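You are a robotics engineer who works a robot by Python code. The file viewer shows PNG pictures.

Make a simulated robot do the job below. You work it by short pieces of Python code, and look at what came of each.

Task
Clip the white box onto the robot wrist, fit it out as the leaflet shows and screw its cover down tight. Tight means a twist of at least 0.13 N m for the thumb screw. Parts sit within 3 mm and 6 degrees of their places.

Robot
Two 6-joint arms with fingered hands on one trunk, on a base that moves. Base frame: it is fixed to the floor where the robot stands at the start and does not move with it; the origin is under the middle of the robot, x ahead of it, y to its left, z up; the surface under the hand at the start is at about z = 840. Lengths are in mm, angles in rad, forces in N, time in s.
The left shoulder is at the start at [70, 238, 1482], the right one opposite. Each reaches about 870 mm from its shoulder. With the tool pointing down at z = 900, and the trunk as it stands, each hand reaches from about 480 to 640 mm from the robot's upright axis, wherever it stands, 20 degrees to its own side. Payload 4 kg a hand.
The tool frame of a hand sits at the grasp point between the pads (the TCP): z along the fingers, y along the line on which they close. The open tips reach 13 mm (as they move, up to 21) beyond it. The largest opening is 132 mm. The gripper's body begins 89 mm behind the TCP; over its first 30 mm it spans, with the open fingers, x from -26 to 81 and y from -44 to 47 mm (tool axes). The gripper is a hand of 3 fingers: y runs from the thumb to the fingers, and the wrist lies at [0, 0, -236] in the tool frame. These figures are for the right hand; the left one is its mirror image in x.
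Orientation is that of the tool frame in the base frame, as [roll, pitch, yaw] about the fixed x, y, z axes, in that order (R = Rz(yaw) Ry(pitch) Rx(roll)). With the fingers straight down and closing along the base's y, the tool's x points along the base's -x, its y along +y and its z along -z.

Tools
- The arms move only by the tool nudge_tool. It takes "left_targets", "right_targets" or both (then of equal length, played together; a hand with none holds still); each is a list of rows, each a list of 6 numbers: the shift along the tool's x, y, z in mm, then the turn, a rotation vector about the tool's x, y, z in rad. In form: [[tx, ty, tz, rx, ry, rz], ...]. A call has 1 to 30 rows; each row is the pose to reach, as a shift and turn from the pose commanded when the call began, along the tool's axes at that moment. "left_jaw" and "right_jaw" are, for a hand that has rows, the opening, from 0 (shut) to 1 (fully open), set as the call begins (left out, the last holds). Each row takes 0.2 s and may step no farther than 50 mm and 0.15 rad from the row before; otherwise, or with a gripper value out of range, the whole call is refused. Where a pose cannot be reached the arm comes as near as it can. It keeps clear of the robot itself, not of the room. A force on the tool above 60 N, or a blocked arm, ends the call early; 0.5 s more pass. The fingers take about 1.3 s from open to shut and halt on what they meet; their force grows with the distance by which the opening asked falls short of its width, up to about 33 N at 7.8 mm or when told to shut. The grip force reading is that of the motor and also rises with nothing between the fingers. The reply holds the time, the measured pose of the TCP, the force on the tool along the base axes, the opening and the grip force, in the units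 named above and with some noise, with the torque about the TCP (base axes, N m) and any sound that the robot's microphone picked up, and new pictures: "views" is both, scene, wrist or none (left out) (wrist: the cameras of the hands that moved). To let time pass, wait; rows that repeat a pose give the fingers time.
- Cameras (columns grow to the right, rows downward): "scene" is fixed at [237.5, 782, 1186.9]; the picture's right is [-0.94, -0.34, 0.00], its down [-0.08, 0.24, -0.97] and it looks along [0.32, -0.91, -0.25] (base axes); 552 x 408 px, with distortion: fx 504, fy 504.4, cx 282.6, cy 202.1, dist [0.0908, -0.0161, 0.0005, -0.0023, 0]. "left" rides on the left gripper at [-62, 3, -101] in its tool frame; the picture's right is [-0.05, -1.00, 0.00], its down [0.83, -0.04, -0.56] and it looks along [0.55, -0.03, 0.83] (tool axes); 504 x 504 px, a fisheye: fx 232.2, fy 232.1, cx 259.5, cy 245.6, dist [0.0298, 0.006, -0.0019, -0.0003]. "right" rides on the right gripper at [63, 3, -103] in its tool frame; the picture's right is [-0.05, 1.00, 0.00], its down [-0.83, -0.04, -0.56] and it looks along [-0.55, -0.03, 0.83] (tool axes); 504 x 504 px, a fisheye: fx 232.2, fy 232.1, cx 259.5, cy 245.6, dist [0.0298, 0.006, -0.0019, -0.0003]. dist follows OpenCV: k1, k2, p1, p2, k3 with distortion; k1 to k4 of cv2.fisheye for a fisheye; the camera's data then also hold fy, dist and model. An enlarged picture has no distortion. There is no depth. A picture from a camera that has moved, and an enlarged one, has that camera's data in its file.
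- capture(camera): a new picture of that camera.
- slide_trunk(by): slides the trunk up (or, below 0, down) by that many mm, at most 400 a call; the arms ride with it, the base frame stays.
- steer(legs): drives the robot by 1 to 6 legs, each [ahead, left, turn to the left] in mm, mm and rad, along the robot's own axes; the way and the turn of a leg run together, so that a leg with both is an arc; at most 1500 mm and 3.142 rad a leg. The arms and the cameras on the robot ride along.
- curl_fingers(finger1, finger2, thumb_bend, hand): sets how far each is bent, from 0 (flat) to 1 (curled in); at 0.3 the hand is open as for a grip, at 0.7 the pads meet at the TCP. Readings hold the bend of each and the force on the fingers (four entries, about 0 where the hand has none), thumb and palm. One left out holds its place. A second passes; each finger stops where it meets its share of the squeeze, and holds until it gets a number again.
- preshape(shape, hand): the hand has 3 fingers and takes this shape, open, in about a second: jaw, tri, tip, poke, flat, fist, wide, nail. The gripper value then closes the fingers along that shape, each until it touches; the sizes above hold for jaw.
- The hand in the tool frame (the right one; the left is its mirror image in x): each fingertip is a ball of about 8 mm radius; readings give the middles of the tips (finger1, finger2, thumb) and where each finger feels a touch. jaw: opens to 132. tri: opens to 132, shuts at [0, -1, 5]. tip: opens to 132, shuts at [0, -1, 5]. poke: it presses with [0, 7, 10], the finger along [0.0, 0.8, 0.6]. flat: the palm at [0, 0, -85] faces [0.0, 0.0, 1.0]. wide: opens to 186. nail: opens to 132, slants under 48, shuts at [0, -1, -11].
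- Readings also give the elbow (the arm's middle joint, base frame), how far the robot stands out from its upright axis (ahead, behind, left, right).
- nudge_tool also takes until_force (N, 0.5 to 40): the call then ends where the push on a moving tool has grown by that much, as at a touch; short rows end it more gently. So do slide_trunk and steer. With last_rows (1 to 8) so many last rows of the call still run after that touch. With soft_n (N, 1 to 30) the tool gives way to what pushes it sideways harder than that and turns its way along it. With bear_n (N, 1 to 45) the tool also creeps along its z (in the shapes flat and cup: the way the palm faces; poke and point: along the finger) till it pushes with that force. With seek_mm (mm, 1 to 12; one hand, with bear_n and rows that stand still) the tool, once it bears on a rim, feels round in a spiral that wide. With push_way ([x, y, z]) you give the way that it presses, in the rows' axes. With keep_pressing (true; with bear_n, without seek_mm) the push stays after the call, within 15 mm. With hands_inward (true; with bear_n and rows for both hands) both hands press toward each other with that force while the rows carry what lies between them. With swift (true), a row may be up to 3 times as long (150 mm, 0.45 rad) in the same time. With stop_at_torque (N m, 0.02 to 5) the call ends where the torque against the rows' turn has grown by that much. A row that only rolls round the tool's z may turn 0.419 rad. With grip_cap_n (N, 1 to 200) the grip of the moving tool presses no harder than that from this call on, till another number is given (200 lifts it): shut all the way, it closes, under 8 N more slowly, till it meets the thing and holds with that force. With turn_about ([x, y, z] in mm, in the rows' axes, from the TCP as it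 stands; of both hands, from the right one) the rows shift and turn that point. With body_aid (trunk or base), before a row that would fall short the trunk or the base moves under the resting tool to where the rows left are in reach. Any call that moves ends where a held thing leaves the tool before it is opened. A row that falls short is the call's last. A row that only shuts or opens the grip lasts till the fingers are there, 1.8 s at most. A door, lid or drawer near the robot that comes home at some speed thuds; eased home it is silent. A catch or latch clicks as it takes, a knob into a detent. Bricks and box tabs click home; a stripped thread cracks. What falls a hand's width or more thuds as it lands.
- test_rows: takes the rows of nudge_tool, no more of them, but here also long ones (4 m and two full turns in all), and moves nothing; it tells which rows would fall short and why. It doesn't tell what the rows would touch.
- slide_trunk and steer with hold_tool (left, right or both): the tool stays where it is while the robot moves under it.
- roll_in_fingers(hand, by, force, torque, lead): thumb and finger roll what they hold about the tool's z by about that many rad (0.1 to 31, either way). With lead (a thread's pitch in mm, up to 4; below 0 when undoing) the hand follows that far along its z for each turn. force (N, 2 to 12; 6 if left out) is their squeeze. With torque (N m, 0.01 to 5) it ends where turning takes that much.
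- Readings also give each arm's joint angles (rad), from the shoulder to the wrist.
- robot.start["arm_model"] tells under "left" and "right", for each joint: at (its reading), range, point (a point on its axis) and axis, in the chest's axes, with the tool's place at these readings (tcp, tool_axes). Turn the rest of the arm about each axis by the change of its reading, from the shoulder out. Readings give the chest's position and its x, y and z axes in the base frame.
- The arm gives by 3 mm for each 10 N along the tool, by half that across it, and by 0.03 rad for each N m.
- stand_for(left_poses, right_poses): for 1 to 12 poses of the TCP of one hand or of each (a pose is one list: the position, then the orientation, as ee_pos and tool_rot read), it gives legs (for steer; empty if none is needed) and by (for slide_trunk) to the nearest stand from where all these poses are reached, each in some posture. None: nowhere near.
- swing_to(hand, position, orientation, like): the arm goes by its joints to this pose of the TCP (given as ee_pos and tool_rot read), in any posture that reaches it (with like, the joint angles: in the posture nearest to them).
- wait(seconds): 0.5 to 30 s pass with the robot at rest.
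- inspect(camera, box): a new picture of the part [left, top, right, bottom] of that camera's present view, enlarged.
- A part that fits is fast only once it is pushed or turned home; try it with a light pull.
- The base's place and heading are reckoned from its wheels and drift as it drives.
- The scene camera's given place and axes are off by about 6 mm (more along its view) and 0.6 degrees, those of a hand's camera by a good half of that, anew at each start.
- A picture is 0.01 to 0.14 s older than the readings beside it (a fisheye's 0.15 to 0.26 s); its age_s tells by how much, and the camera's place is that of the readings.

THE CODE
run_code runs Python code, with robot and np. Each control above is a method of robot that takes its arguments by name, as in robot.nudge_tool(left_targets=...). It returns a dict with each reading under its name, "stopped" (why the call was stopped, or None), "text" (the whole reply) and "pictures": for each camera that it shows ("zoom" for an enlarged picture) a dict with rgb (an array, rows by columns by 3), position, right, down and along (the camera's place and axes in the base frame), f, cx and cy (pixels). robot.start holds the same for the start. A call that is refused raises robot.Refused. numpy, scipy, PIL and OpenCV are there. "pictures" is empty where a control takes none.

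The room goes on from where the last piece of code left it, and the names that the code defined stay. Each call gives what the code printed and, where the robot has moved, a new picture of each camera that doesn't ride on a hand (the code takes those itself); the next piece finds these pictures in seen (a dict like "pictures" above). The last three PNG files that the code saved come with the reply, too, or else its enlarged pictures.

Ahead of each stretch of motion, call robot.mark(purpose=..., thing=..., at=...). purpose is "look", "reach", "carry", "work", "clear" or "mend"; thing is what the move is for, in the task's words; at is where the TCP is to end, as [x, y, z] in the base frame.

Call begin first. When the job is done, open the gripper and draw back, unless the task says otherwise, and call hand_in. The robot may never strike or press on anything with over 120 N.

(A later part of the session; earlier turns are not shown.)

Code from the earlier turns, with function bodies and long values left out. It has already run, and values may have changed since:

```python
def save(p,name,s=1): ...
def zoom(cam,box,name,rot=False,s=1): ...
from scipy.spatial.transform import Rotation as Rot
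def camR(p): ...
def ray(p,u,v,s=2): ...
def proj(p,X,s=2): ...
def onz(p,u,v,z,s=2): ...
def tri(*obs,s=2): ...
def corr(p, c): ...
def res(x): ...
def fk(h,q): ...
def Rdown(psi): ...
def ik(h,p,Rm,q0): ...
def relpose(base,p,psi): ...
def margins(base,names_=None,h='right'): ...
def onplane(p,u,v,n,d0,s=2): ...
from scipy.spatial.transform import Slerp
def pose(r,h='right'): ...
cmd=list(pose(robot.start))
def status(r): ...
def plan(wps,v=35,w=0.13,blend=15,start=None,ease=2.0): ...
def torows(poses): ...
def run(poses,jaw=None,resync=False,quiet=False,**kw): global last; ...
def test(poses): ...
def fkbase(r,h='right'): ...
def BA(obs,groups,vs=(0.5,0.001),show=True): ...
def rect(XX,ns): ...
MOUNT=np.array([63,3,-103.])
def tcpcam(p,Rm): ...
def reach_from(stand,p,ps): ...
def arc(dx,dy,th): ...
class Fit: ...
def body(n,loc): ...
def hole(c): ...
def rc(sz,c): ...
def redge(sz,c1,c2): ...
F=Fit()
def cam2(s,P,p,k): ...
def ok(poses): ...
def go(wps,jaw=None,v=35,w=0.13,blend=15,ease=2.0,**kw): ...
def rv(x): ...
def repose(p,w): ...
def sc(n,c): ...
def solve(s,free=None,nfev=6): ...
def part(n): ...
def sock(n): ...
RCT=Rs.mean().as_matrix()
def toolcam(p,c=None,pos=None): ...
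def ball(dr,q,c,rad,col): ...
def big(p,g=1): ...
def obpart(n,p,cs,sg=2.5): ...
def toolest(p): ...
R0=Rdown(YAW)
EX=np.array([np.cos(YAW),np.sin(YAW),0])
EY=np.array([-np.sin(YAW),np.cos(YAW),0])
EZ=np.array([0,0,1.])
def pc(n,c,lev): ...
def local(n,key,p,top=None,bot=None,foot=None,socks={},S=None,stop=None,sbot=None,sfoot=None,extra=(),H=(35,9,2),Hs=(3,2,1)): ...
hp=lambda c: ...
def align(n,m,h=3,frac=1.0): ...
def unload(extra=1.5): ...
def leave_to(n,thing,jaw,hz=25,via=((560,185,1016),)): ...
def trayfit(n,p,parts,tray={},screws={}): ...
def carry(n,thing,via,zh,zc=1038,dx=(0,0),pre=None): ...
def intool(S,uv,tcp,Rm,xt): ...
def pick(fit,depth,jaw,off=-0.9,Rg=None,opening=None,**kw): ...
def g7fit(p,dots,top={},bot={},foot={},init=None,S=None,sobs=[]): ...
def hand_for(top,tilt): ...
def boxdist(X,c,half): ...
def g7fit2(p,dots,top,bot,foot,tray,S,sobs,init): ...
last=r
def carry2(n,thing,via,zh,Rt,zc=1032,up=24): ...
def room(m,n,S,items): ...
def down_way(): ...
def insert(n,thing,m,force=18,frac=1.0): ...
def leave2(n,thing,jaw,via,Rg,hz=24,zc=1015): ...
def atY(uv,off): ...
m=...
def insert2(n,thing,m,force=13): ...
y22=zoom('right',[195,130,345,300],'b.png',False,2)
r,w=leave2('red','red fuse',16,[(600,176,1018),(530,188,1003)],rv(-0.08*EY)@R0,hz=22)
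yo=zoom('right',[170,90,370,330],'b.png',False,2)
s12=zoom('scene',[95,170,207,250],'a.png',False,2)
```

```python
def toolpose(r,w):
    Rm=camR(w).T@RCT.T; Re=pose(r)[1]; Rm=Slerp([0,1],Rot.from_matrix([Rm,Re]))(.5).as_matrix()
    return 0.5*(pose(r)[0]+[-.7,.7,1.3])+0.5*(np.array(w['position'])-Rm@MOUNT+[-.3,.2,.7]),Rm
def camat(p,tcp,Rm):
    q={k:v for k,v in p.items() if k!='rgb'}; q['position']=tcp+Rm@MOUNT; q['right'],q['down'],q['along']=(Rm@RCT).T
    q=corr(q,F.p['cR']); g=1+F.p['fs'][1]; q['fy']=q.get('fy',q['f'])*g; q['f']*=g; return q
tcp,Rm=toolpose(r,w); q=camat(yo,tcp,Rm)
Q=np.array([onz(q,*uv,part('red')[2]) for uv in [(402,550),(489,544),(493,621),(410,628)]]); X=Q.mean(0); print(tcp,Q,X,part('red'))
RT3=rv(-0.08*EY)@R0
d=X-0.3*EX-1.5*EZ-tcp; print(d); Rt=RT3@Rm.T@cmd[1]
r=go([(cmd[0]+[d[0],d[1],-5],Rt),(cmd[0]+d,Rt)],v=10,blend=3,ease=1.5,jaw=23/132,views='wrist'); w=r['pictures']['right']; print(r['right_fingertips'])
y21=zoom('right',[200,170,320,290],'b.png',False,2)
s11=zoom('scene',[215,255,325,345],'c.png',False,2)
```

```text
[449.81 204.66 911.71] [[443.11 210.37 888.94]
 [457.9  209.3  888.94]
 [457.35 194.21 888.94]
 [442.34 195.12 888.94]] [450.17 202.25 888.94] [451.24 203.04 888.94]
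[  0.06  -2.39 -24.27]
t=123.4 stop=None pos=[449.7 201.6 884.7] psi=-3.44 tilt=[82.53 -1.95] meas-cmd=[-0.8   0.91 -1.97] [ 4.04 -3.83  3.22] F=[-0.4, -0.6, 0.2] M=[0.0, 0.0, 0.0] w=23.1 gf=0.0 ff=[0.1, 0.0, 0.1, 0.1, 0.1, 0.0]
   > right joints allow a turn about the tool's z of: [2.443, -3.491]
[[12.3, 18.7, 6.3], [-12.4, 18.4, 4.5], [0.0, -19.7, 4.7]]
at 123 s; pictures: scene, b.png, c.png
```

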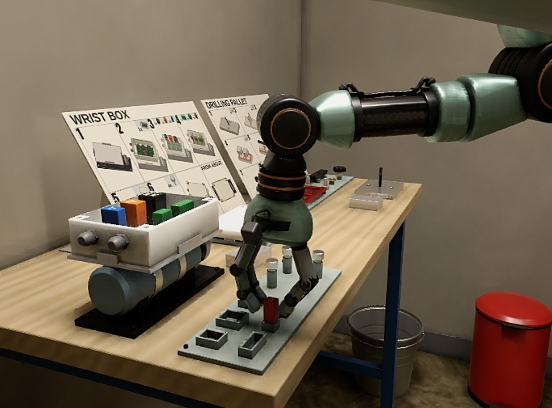

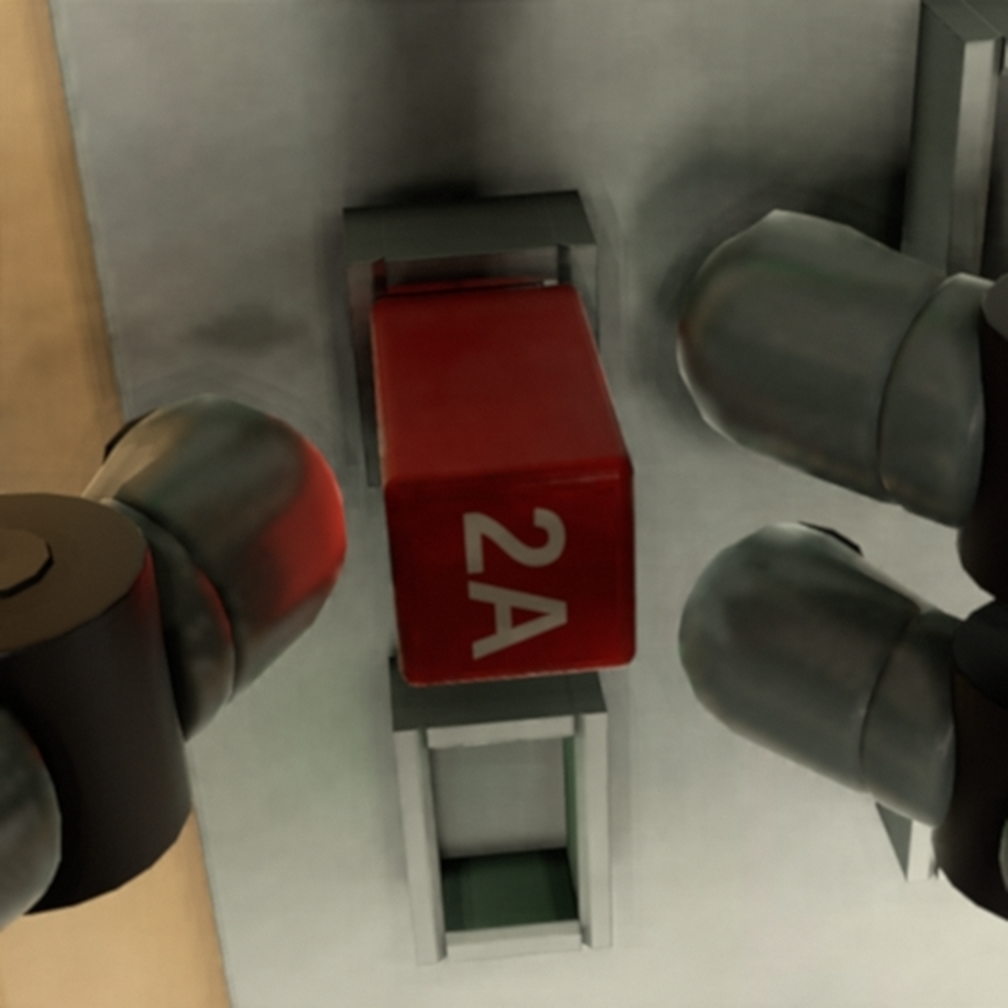

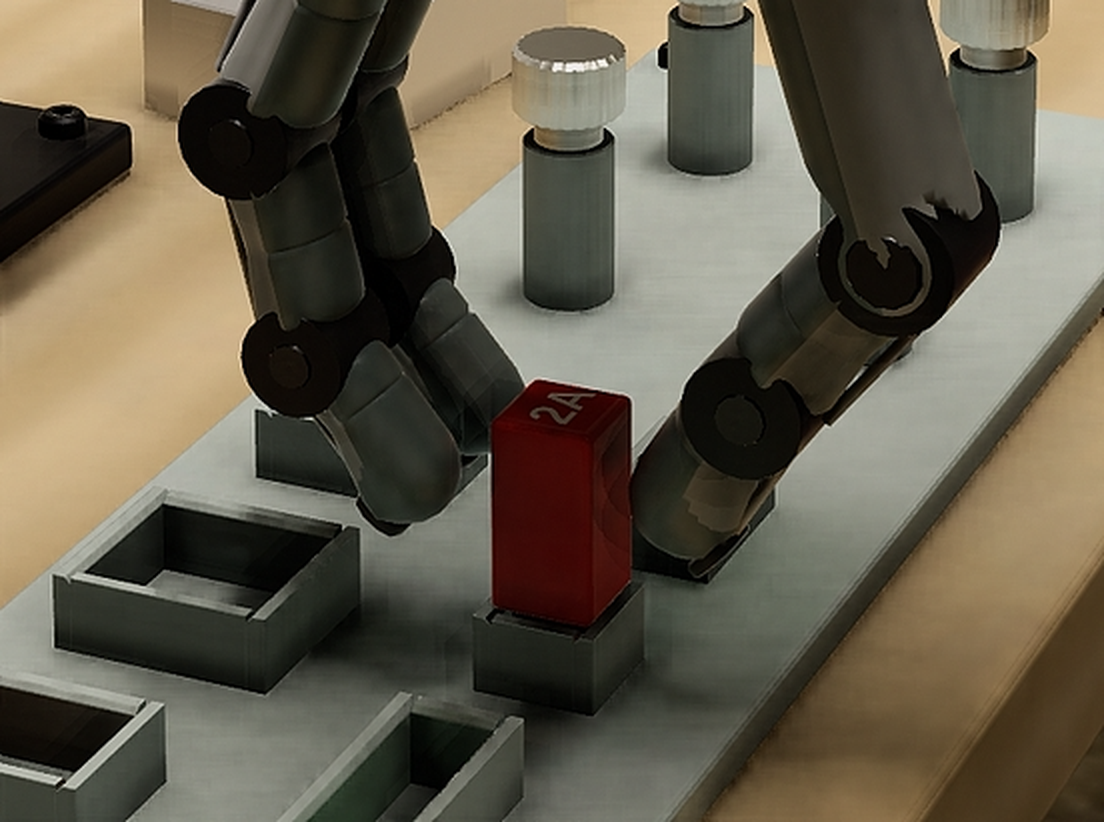

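```python
tcp,Rm=toolpose(r,w); print(tcp)
qs=F.cam(F.p,s11,'S')
for uv,loc in (((288,367),(21.5,32,-9)),((741,419),(10.5,-30,-14))):
    X=onplane(qs,*uv,Rm[:,0],Rm[:,0]@tcp+loc[0]); print('tcp from scene',X-Rm@np.array(loc))
print('top z from scene',[onplane(qs,*uv,EY,EY@part('red')+o).round(1) for uv,o in (((491,420),7.3),((590,436),7.3),((632,396),-7.3),((535,380),-7.3))])
for dz in (-1.5,0,1.5):
    q=camat(y21,tcp+[0,0,dz],Rm)
    Q=np.array([Rm.T@(onz(q,*uv,part('red')[2])-tcp-[0,0,dz]) for uv in [(384,482),(634,462),(636,663),(403,688)]]); print(dz,Q.mean(0),Q[1]-Q[0],Q[0]-Q[3])
```

```text
[449.13 202.37 886.57]
tcp from scene [452.86 202.15 887.02]
tcp from scene [450.23 202.31 886.64]
top z from scene [array([459. , 209.9, 889.4]), array([443.6, 210.8, 889.9]), array([442.4, 196.3, 889.7]), array([457.8, 195.3, 889.4])]
-1.5 [ 0.38  0.34 -3.85] [-0.09 15.24  1.26] [15.32  0.07  0.04]
0 [-0.55  0.31 -2.35] [-0.1  15.47  1.28] [15.56  0.07  0.04]
1.5 [-1.49  0.28 -0.85] [-0.1 15.7  1.3] [15.79  0.07  0.05]
at 123 s; pictures: none, as the robot has not moved
```

```python
r=run([(cmd[0],cmd[1])]*2,jaw=0.0,grip_cap_n=13,views='wrist'); print(r['right_fingertips'],r['right_bend'])
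y21=zoom('right',[200,170,320,290],'b.png',False,2)
s11=zoom('scene',[215,255,325,345],'c.png',False,2)
```

```text
t=124.7 stop=None pos=[449.6 201.8 884.9] psi=-3.44 tilt=[82.53 -1.95] meas-cmd=[-0.9   1.11 -1.77] [ 4.04 -3.83  3.22] F=[-0.6, 0.6, -0.6] M=[0.02, -0.02, -0.01] w=11.7 gf=13.3 ff=[6.0, 5.7, 0.0, 0.1, 11.5, 0.0]
   > right joints allow a turn about the tool's z of: [2.443, -3.491]
[[11.6, 12.2, 5.5], [-12.2, 12.4, 5.0], [0.5, -13.6, 4.1]] [0.68, 0.67, 0.66]
at 125 s; pictures: scene, b.png, c.png
```

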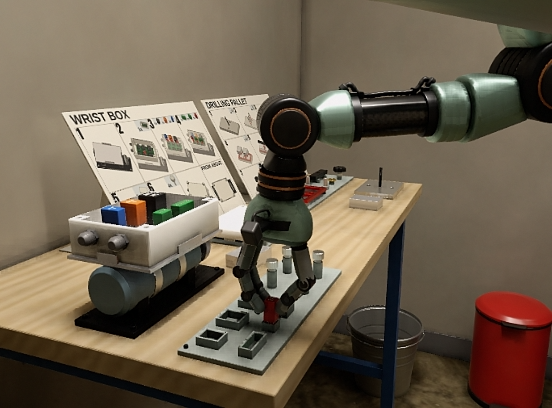

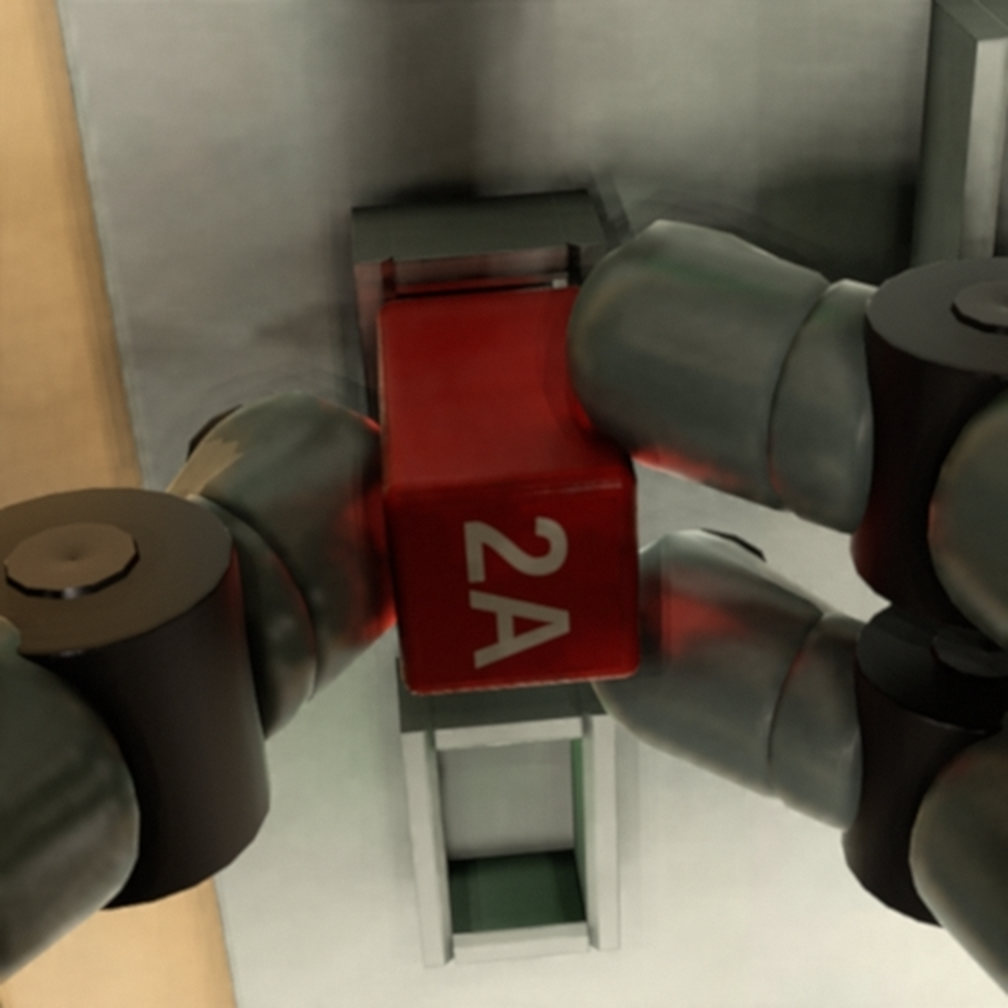

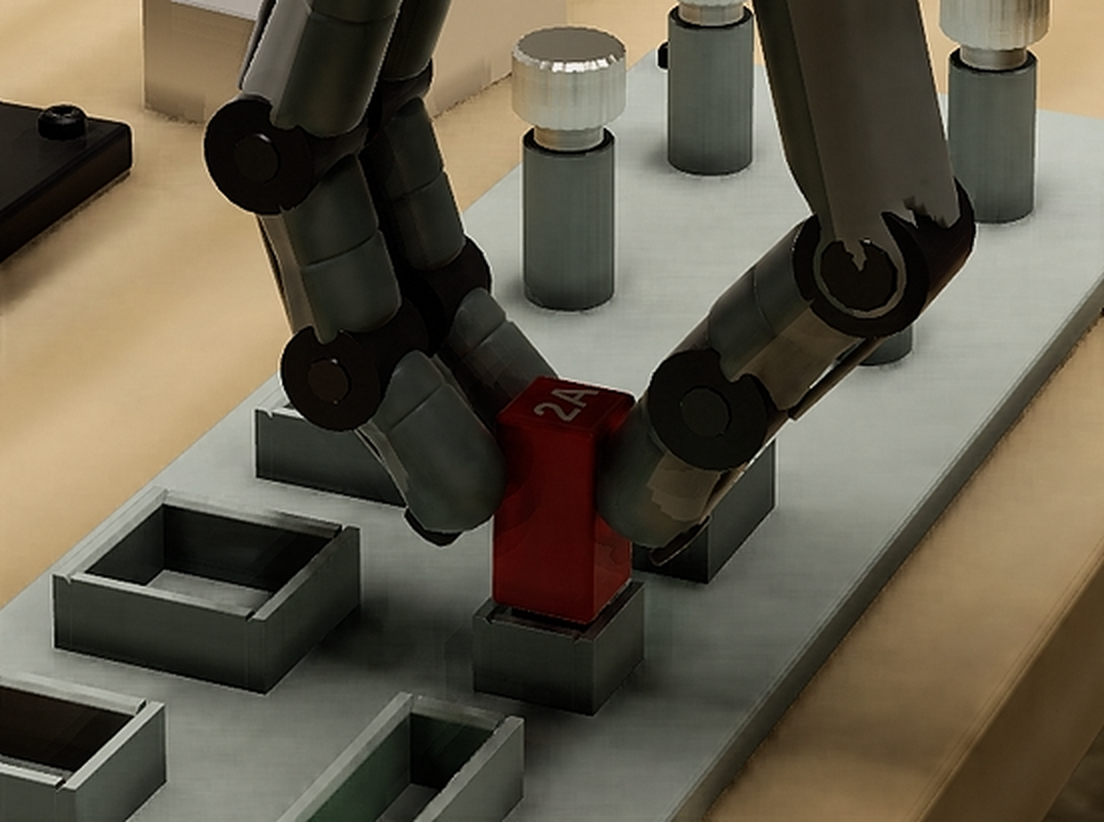

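```python
r,w=carry2('red','red fuse',[(472,200,960),(518,196,1014),(558,198,1034)],1008,RT3,zc=1034,up=28)
y22=zoom('right',[195,130,345,300],'b.png',False,2)
s12=zoom('scene',[95,175,187,245],'c.png',False,2); save(w,'a.png',2)
```

```text
t=127.7 stop=None pos=[ 631.6  214.4 1007.4] psi=-3.44 tilt=[80.54 -1.83] meas-cmd=[ 0.43  1.4  -0.6 ] [ 2.96 -0.77  1.2 ] F=[0.1, -1.3, -0.7] M=[-0.03, -0.03, 0.03] w=11.6 gf=12.6 ff=[6.4, 6.3, 0.0, 0.0, 11.4, 0.1]
   > right joints allow a turn about the tool's z of: [2.443, -3.491]
[[11.6, 12.2, 5.5], [-12.2, 12.4, 5.0], [0.5, -13.6, 4.1]] [ 632.45  214.4  1007.7 ]
at 128 s; pictures: scene, b.png, c.png, a.png
```

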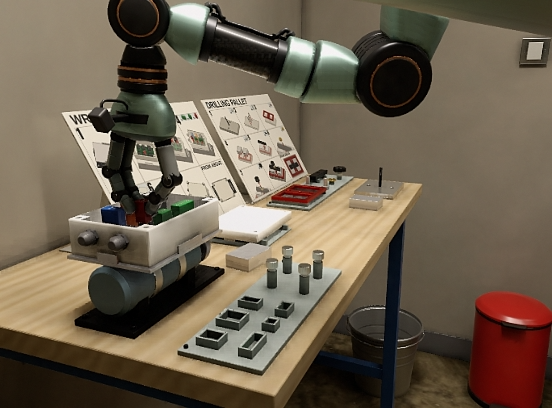

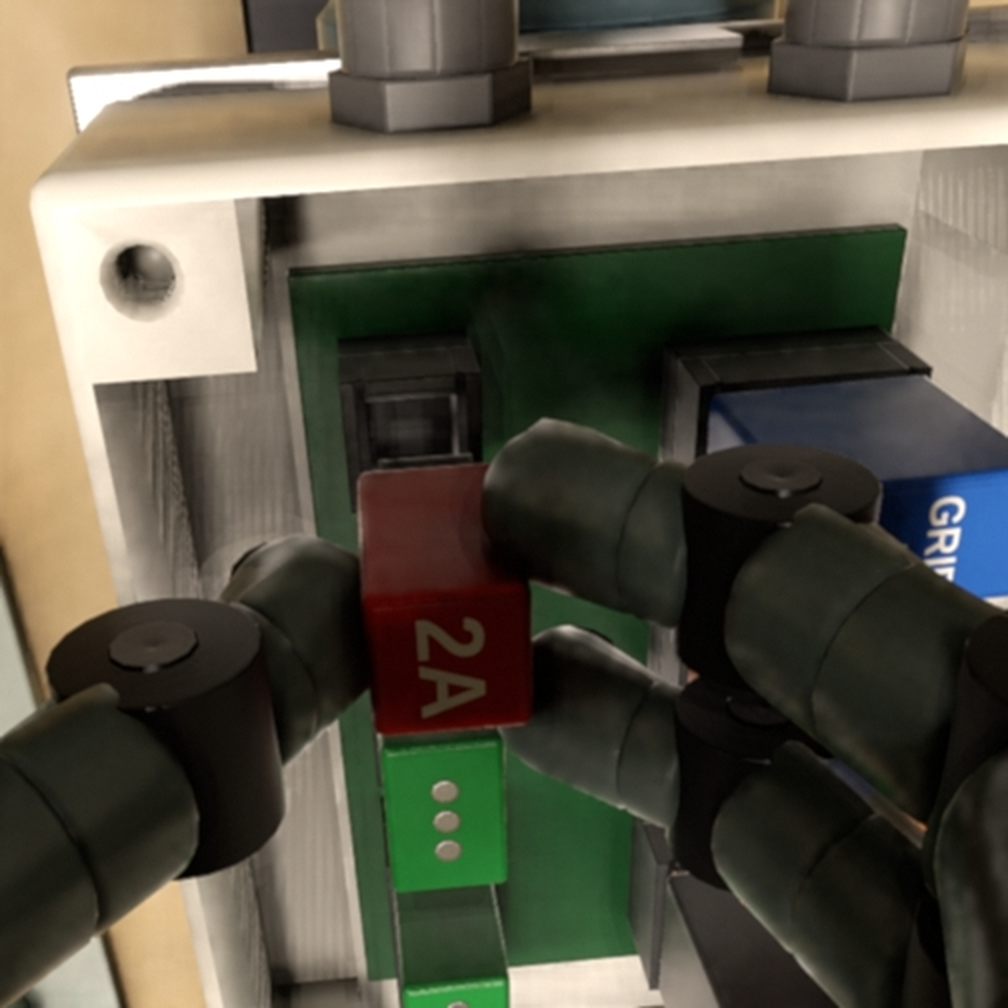

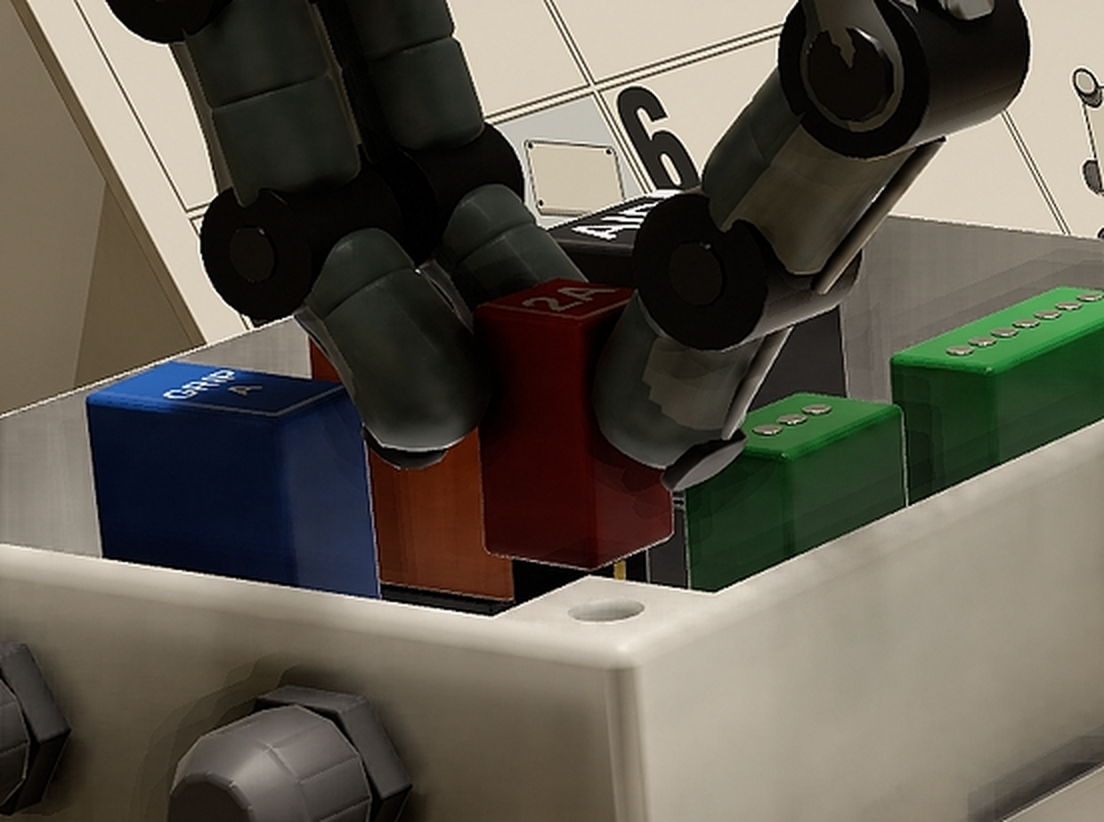

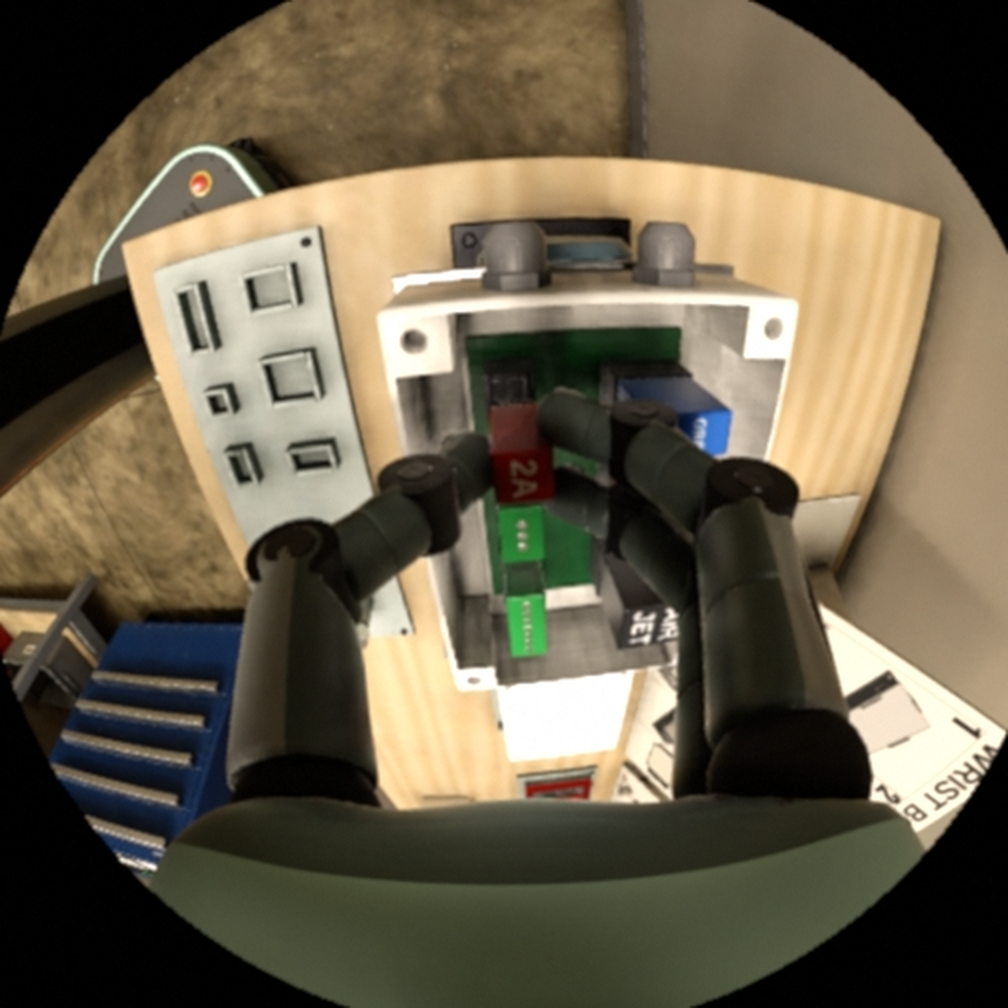

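```python
m=local('red','hr',y22,top=dict(NL=(363,600),FL=(528,586),FR=(530,722),NR=(378,734)),bot=dict(NL=(359,473)),foot=dict(NL=(379,459),FL=(472,453)),
 socks={('red','NL'):(341,382),('red','FL'):(481,372),('blue','NL'):(699,386),('blue','FL'):(932,369)},
 S=s12,stop=dict(FL=(474,308),NL=(581,320),FR=(558,278)),sbot=dict(FL=(485,552),NL=(595,570),NR=(673,535)),
 extra=[('hNL',hp('NL'),y22,(141,282),2),('hFL',hp('FL'),w,(773,328),1.5),('hNR',hp('NR'),w,(474,680),1.5)],H=(30,8.4,2.1),Hs=(.5,.3,.2))
room(m,'red',s12,[('f dist',(252,255),21.5,8),('t dist',(695,274),10.5,9)])
```

```text
cost 18.4
[('NL0', 'R', [5.7, 0.3]), ('FR0', 'R', [-3.4, -5.2]), ('NR0', 'R', [2.9, -5.3]), ('NL1', 'R', [4.5, 0.5]), ('FL1', 'S', [6.0, 0.2])]
hr [ 631.99  212.86 1010.91   -5.67  -17.91  -57.94] +- [ 0.18  0.26  0.23  8.69  6.92 12.2 ]
Hred [29.99  8.36  2.05] +- [0.26 0.29 0.15]
v630.9_277.3_1110.8 [-0.97  0.82 -1.08 -1.36 -0.09 -0.39] +- [0.31 0.3  0.38 1.79 1.83 1.6 ]
foot-socket [ 0.52 -1.39 11.85] rot [ -5.67 -17.91   2.87] tcp [ 631.57  214.22 1009.1 ] top in tool [-1.34  0.65 -1.76]
f dist [26.8 -7.1] seated, box frame [-2.07 51.1  10.72] to relay 5.4 to wall 52.9
t dist [-25.5 -12.1] seated, box frame [-54.58  51.19  12.34] to relay 56.7 to wall 5.4
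at 128 s; pictures: none, as the robot has not moved
```

```python
r,good=insert2('red','red fuse',m,force=11)
y22=zoom('right',[195,130,345,300],'b.png',False,2)
s12=zoom('scene',[95,175,187,245],'c.png',False,2)
```

```text
t=130.0 stop=stopped in row 9 (right hand): the force on the tool changed by as much as was asked; the commanded pose now lies on the row's line, as far along as the tool got pos=[632.1 215.3 989.2] psi=-3.34 tilt=[68.83  3.01] meas-cmd=[0.77 1.15 6.03] [ 1.5  -6.78  6.08] F=[0.1, -0.6, -0.1] M=[-0.03, -0.02, -0.04] w=12.7 gf=12.8 ff=[6.5, 7.0, 0.0, 0.1, 11.8, 0.0]
   > right joints allow a turn about the tool's z of: [2.443, -3.491]
   > stopped in row 9 (right hand): the force on the tool changed by as much as was asked; the commanded pose now lies on the row's line, as far along as the tool got
depth in socket 6.347859998371177
t=131.2 stop=None pos=[634.5 214.6 989.1] psi=-3.40 tilt=[75.86  3.53] meas-cmd=[ 2.4 -0.7 -0.1] [  2.07 -13.83   5.03] F=[0.8, -1.0, 10.2] M=[-0.02, -0.01, -0.03] w=12.7 gf=13.1 ff=[7.4, 7.6, 0.0, 0.0, 13.8, 0.1]
   > right joints allow a turn about the tool's z of: [2.443, -3.491]
depth 6.4478599983712
at 131 s; pictures: scene, b.png, c.png
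```

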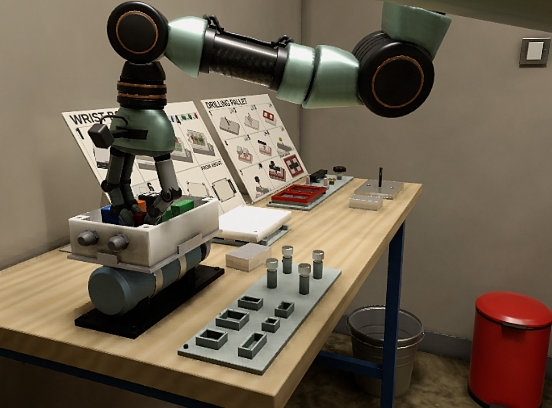

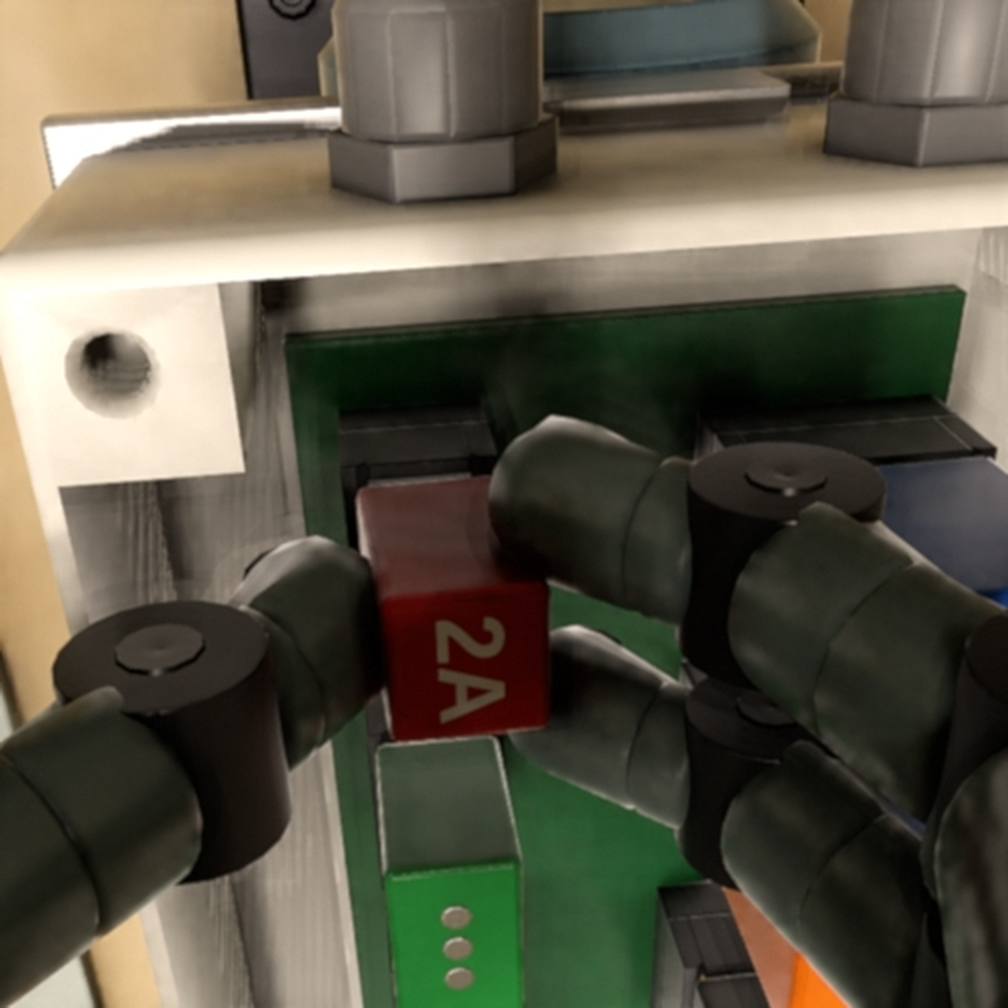

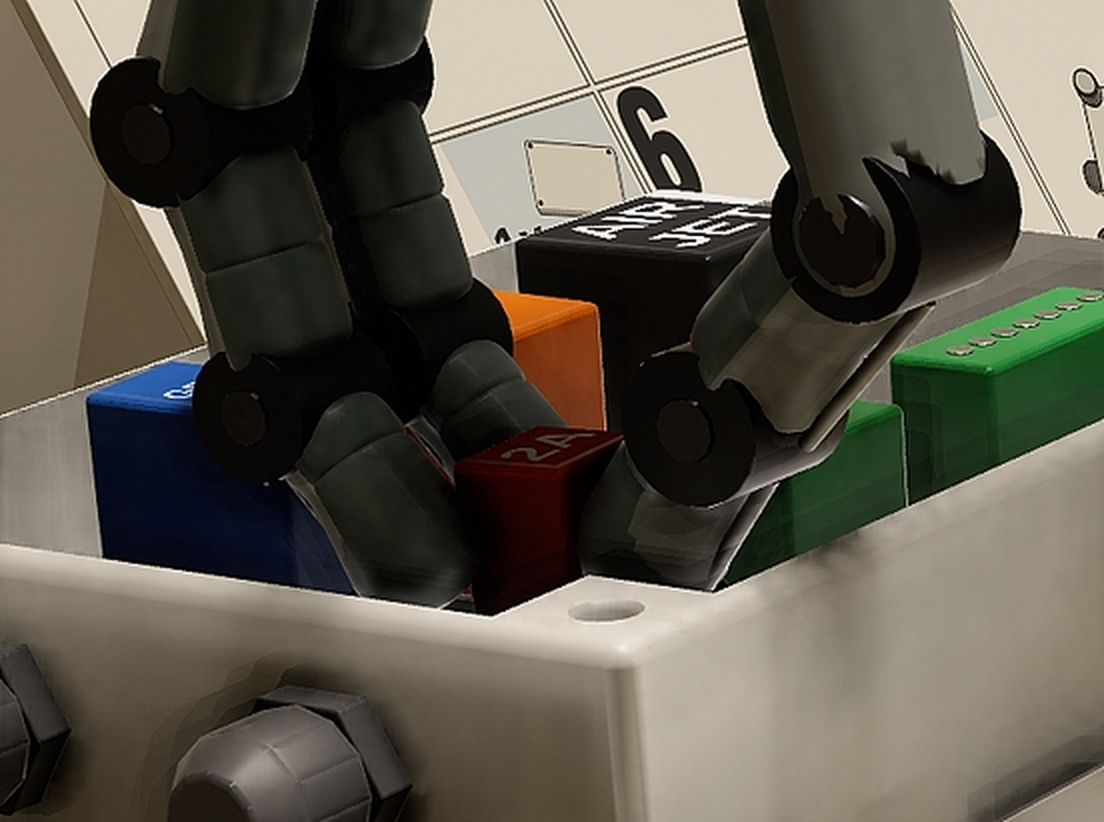

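```python
import inspect as _i
z=zoom('scene',[80,170,200,260],'a.png',s=2)
w=robot.capture(camera='right')['pictures']['right']; save(w,'b.png',2)
z2=zoom('right',[190,170,340,320],'c.png',s=2)
print(sock('fuse') if 'fuse' in str(F.p.keys()) else list(F.p.keys()))
```

```text
['cL', 'cR', 'cS', 'D', 'plate', 'psz', 'tray', 'tsz', 'cover', 'box0', 'boxH', 'sc1', 'sc2', 'sc3', 'sc4', 'g3', 'g7', 'v521.5_-200.2_1193.8', 'v481.3_-236.5_1104.5', 'v484.0_-239.2_980.7', 'v637.8_11.1_1104.3', 'fs', 'boxH2', 'v661.7_224.9_1095.5', 'boxP', 'v665.3_227.3_1078.1', 'Sred', 'Sblue', 'Sg3', 'Sorange', 'Sg7', 'Sblack', 'Porange', 'Pblack', 'Pblue', 'Pg7', 'Pred', 'Pg3', 'v509.0_271.2_1020.1', 'v646.4_234.4_1124.5']
at 131 s; pictures: a.png, b.png, c.png
```

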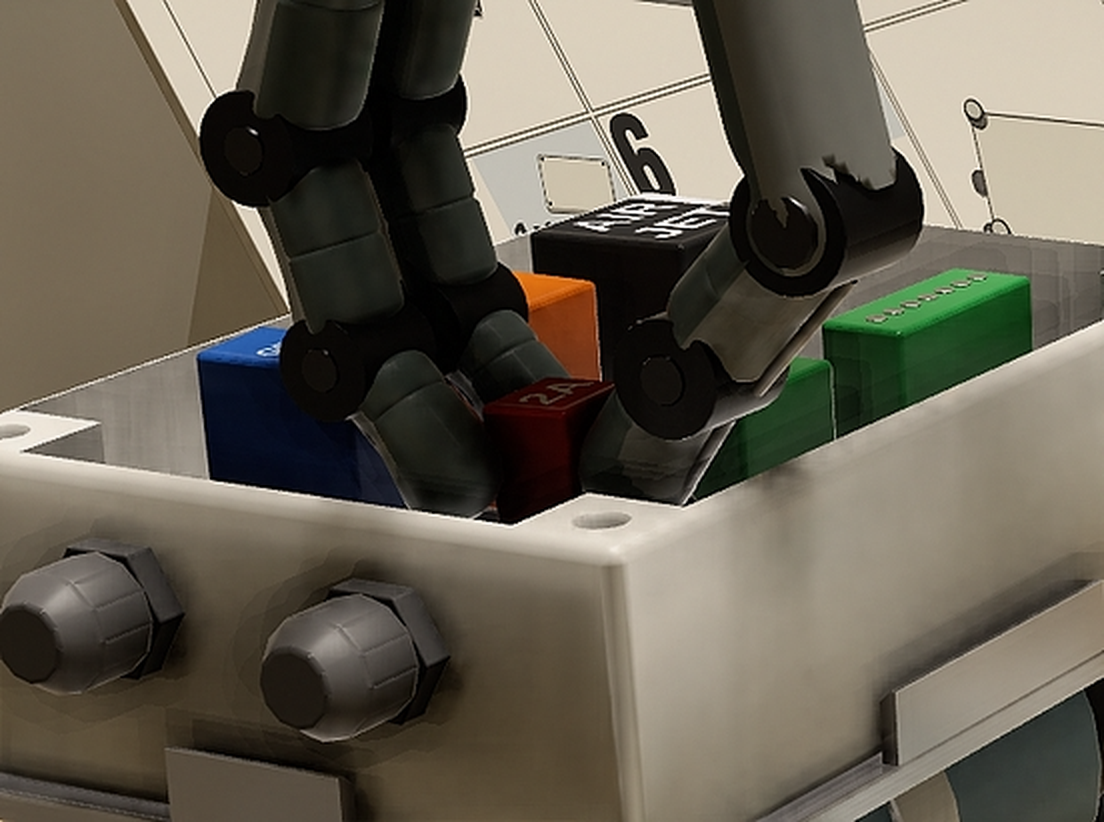

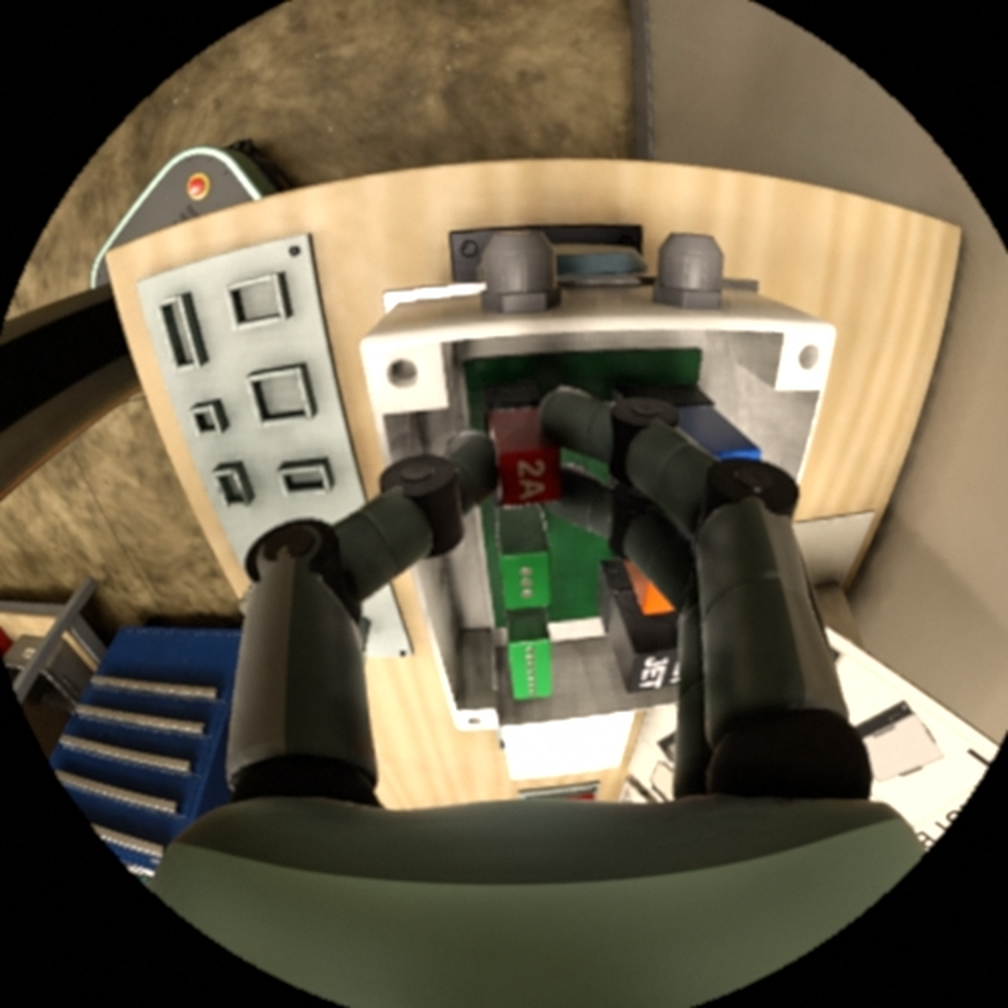

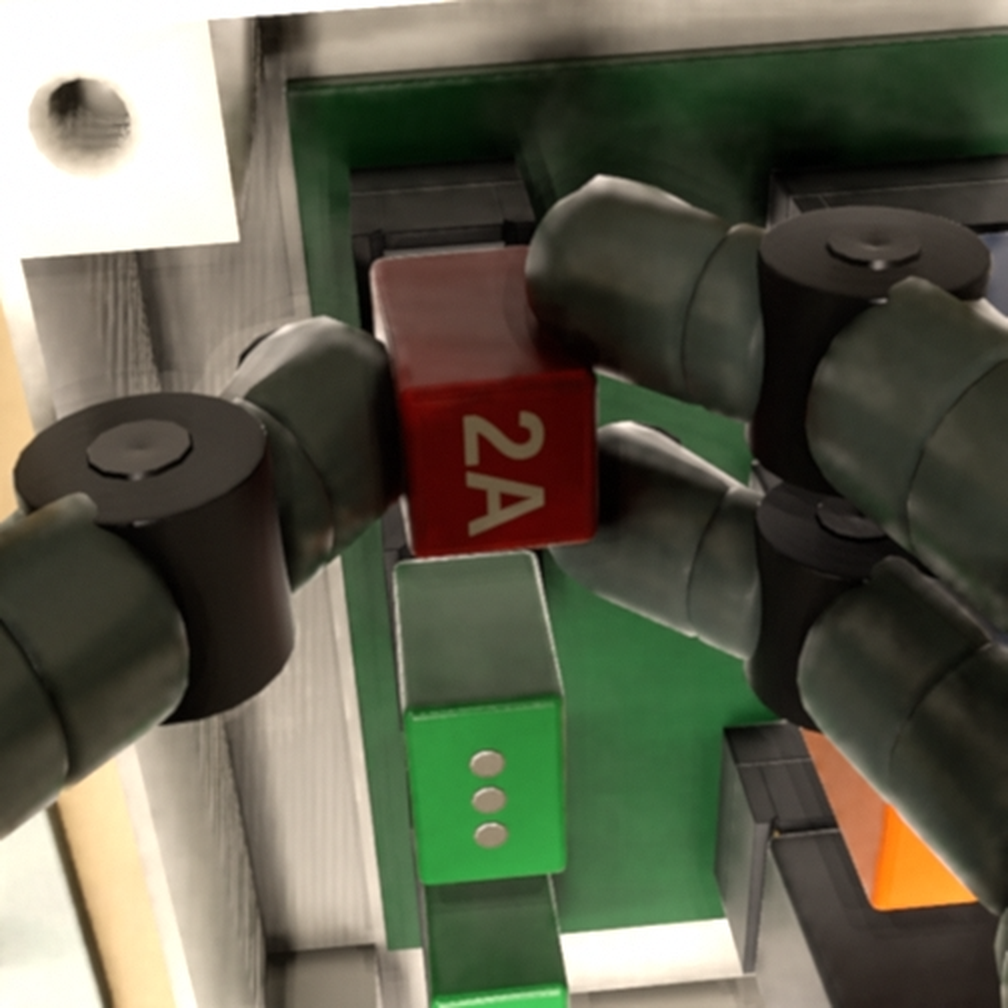

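```python
p0=cmd[0].copy()
robot.mark(purpose='work',thing='red fuse',at=[633,214.6,986])
print('S',sock('red'))
pp=[(p0+[-.5,0,0],cmd[1]),(p0+[-1,0,0],cmd[1]),(p0+[-1.5,0,0],cmd[1])]+[(p0+[-1.5,0,0],cmd[1])]*3
r=run(pp,jaw=0,grip_cap_n=18,bear_n=17,push_way=down_way(),views='wrist')
print(r['right_fingertips'],r['right_touch'])
z=zoom('scene',[80,170,200,260],'a.png',s=2)
z2=zoom('right',[190,170,340,320],'c.png',s=2)
```

```text
S [632.17 214.   959.21]
t=132.6 stop=None pos=[631.6 215.4 982. ] psi=-3.52 tilt=[79.91  4.12] meas-cmd=[-1.4  0.8 -7.1] [  2.8  -17.88   2.99] F=[-0.5, -3.1, 17.6] M=[-0.02, -0.02, 0.01] w=12.6 gf=17.5 ff=[9.5, 12.7, 0.0, 0.0, 19.8, 0.1]
   > right joints allow a turn about the tool's z of: [2.443, -3.491]
   > heard: snap
[[12.3, 11.9, 5.1], [-11.8, 13.0, 3.9], [-0.1, -13.0, 2.9]] [[7.3, 9.2, 4.9], [-9.5, 9.1, 3.7], [0.0, -7.3, 2.2]]
at 133 s; pictures: scene, a.png, c.png
```

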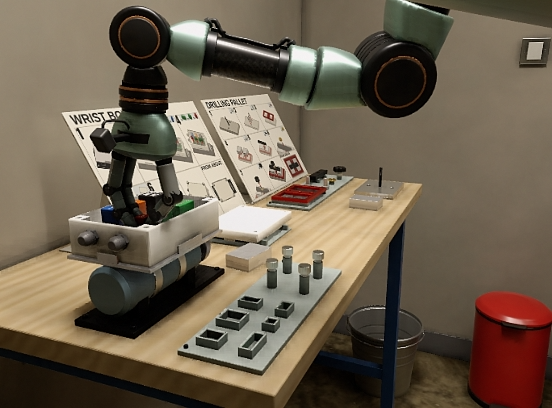

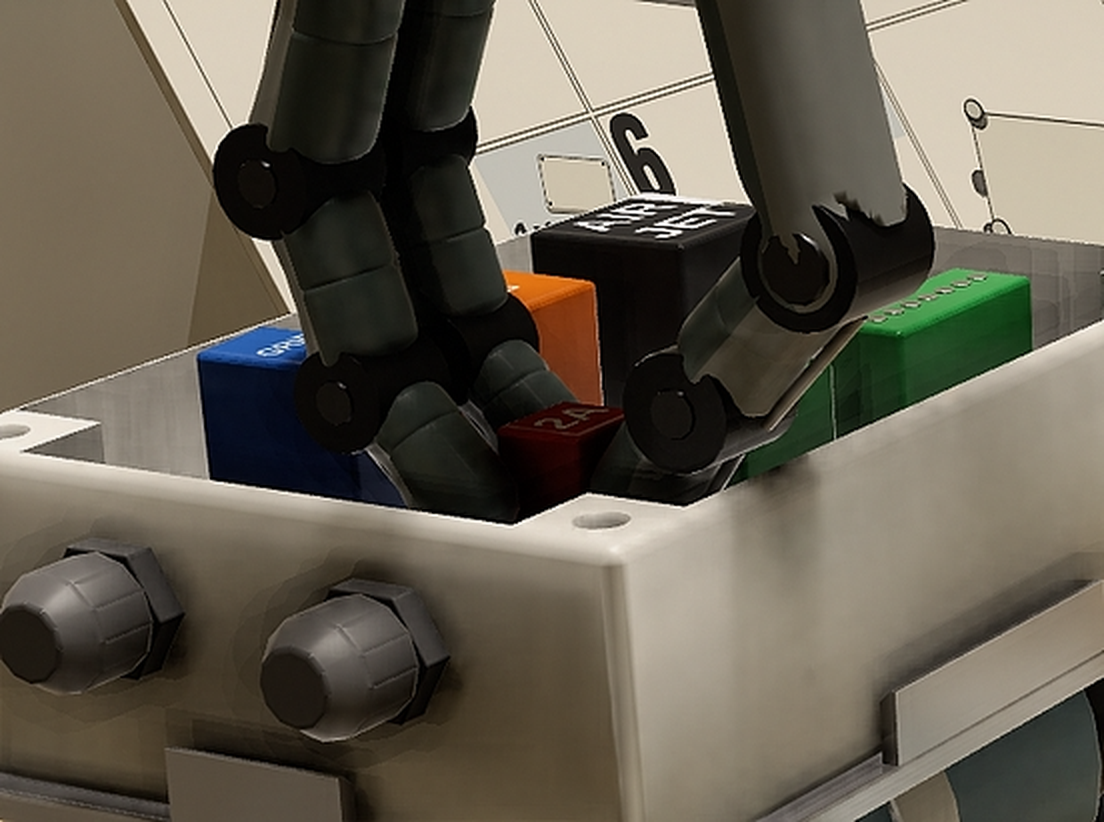

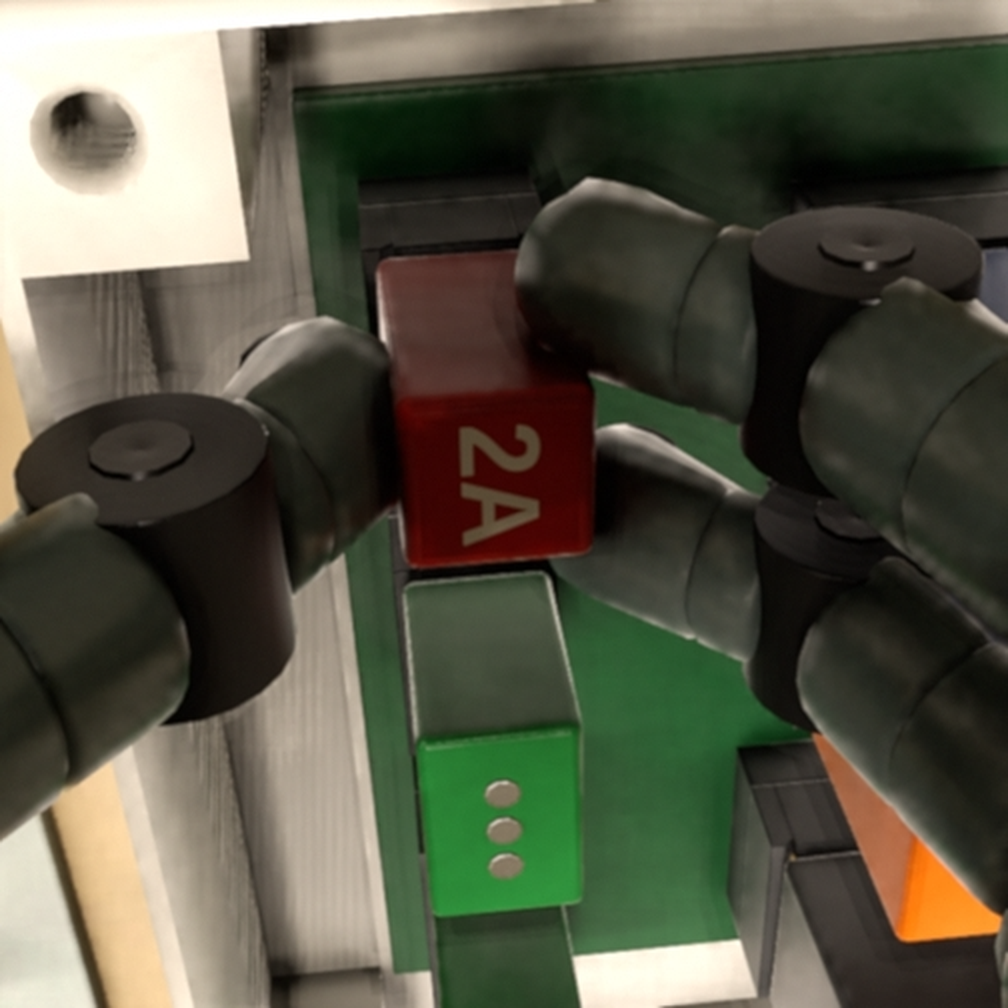

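```python
robot.mark(purpose='clear',thing='red fuse',at=[632,214,1015])
p0=cmd[0].copy()
r=run([(p0+[0,-0.5,4.5],cmd[1]),(p0+[0,-0.8,7.5],cmd[1])],resync=True)
print(r['right_fingertips'],r['right_touch'])
```

```text
t=133.3 stop=None pos=[631.8 214.5 983.5] psi=-3.74 tilt=[70.77  1.41] meas-cmd=[ 0.2 -0.1 -6. ] [ 0.35 -8.71 -0.93] F=[-0.9, 0.5, 4.7] M=[0.0, -0.04, 0.03] w=13.0 gf=17.1 ff=[10.1, 10.6, 0.0, 0.1, 16.6, 0.0]
   > right joints allow a turn about the tool's z of: [2.443, -3.491]
[[12.3, 11.9, 5.1], [-11.8, 13.0, 3.9], [-0.1, -13.0, 2.9]] [[7.2, 8.8, 4.8], [-8.8, 8.0, 4.8], [0.0, -6.8, 3.3]]
at 133 s; pictures: scene
```

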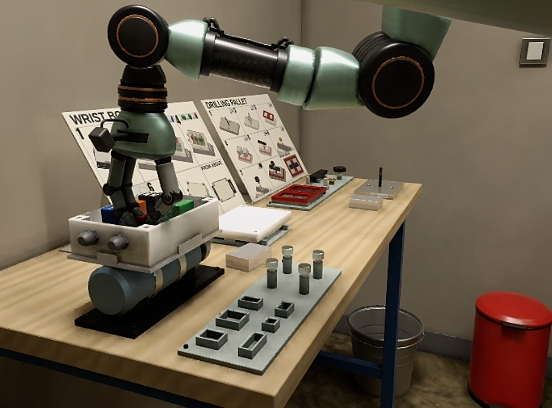

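```python
for n in ['blue','orange','black','g3','g7','red']: print(n,sock(n),F.p['S'+n],F.p['P'+n])
z=zoom('scene',[100,185,160,230],'a.png',s=2)
```

```text
blue [684.85 206.73 958.83] [ 25.19  45.81 -26.54  30.88  17.86] [26.05 25.05 47.09 28.3  15.41]
orange [682.29 165.62 958.63] [ 25.14   4.61 -26.74  31.04  23.86] [ 25.96 134.95  46.99  28.05  21.95]
black [679.37 118.81 959.  ] [ 25.07 -42.29 -26.37  33.72  29.92] [25.93 79.98 47.   31.15 27.24]
g3 [629.57 171.88 958.9 ] [-27.86   7.65 -26.46  17.75  26.95] [-28.07  24.83  38.88  15.42  24.35]
g7 [626.29 120.5  958.26] [-28.01 -43.83 -27.11  18.05  42.  ] [-28.07 127.6   38.71  14.63  39.25]
red [632.17 214.   959.21] [-27.82  49.86 -26.16  17.88  17.78] [-27.83  73.05  42.99  15.45  15.23]
at 133 s; pictures: a.png
```

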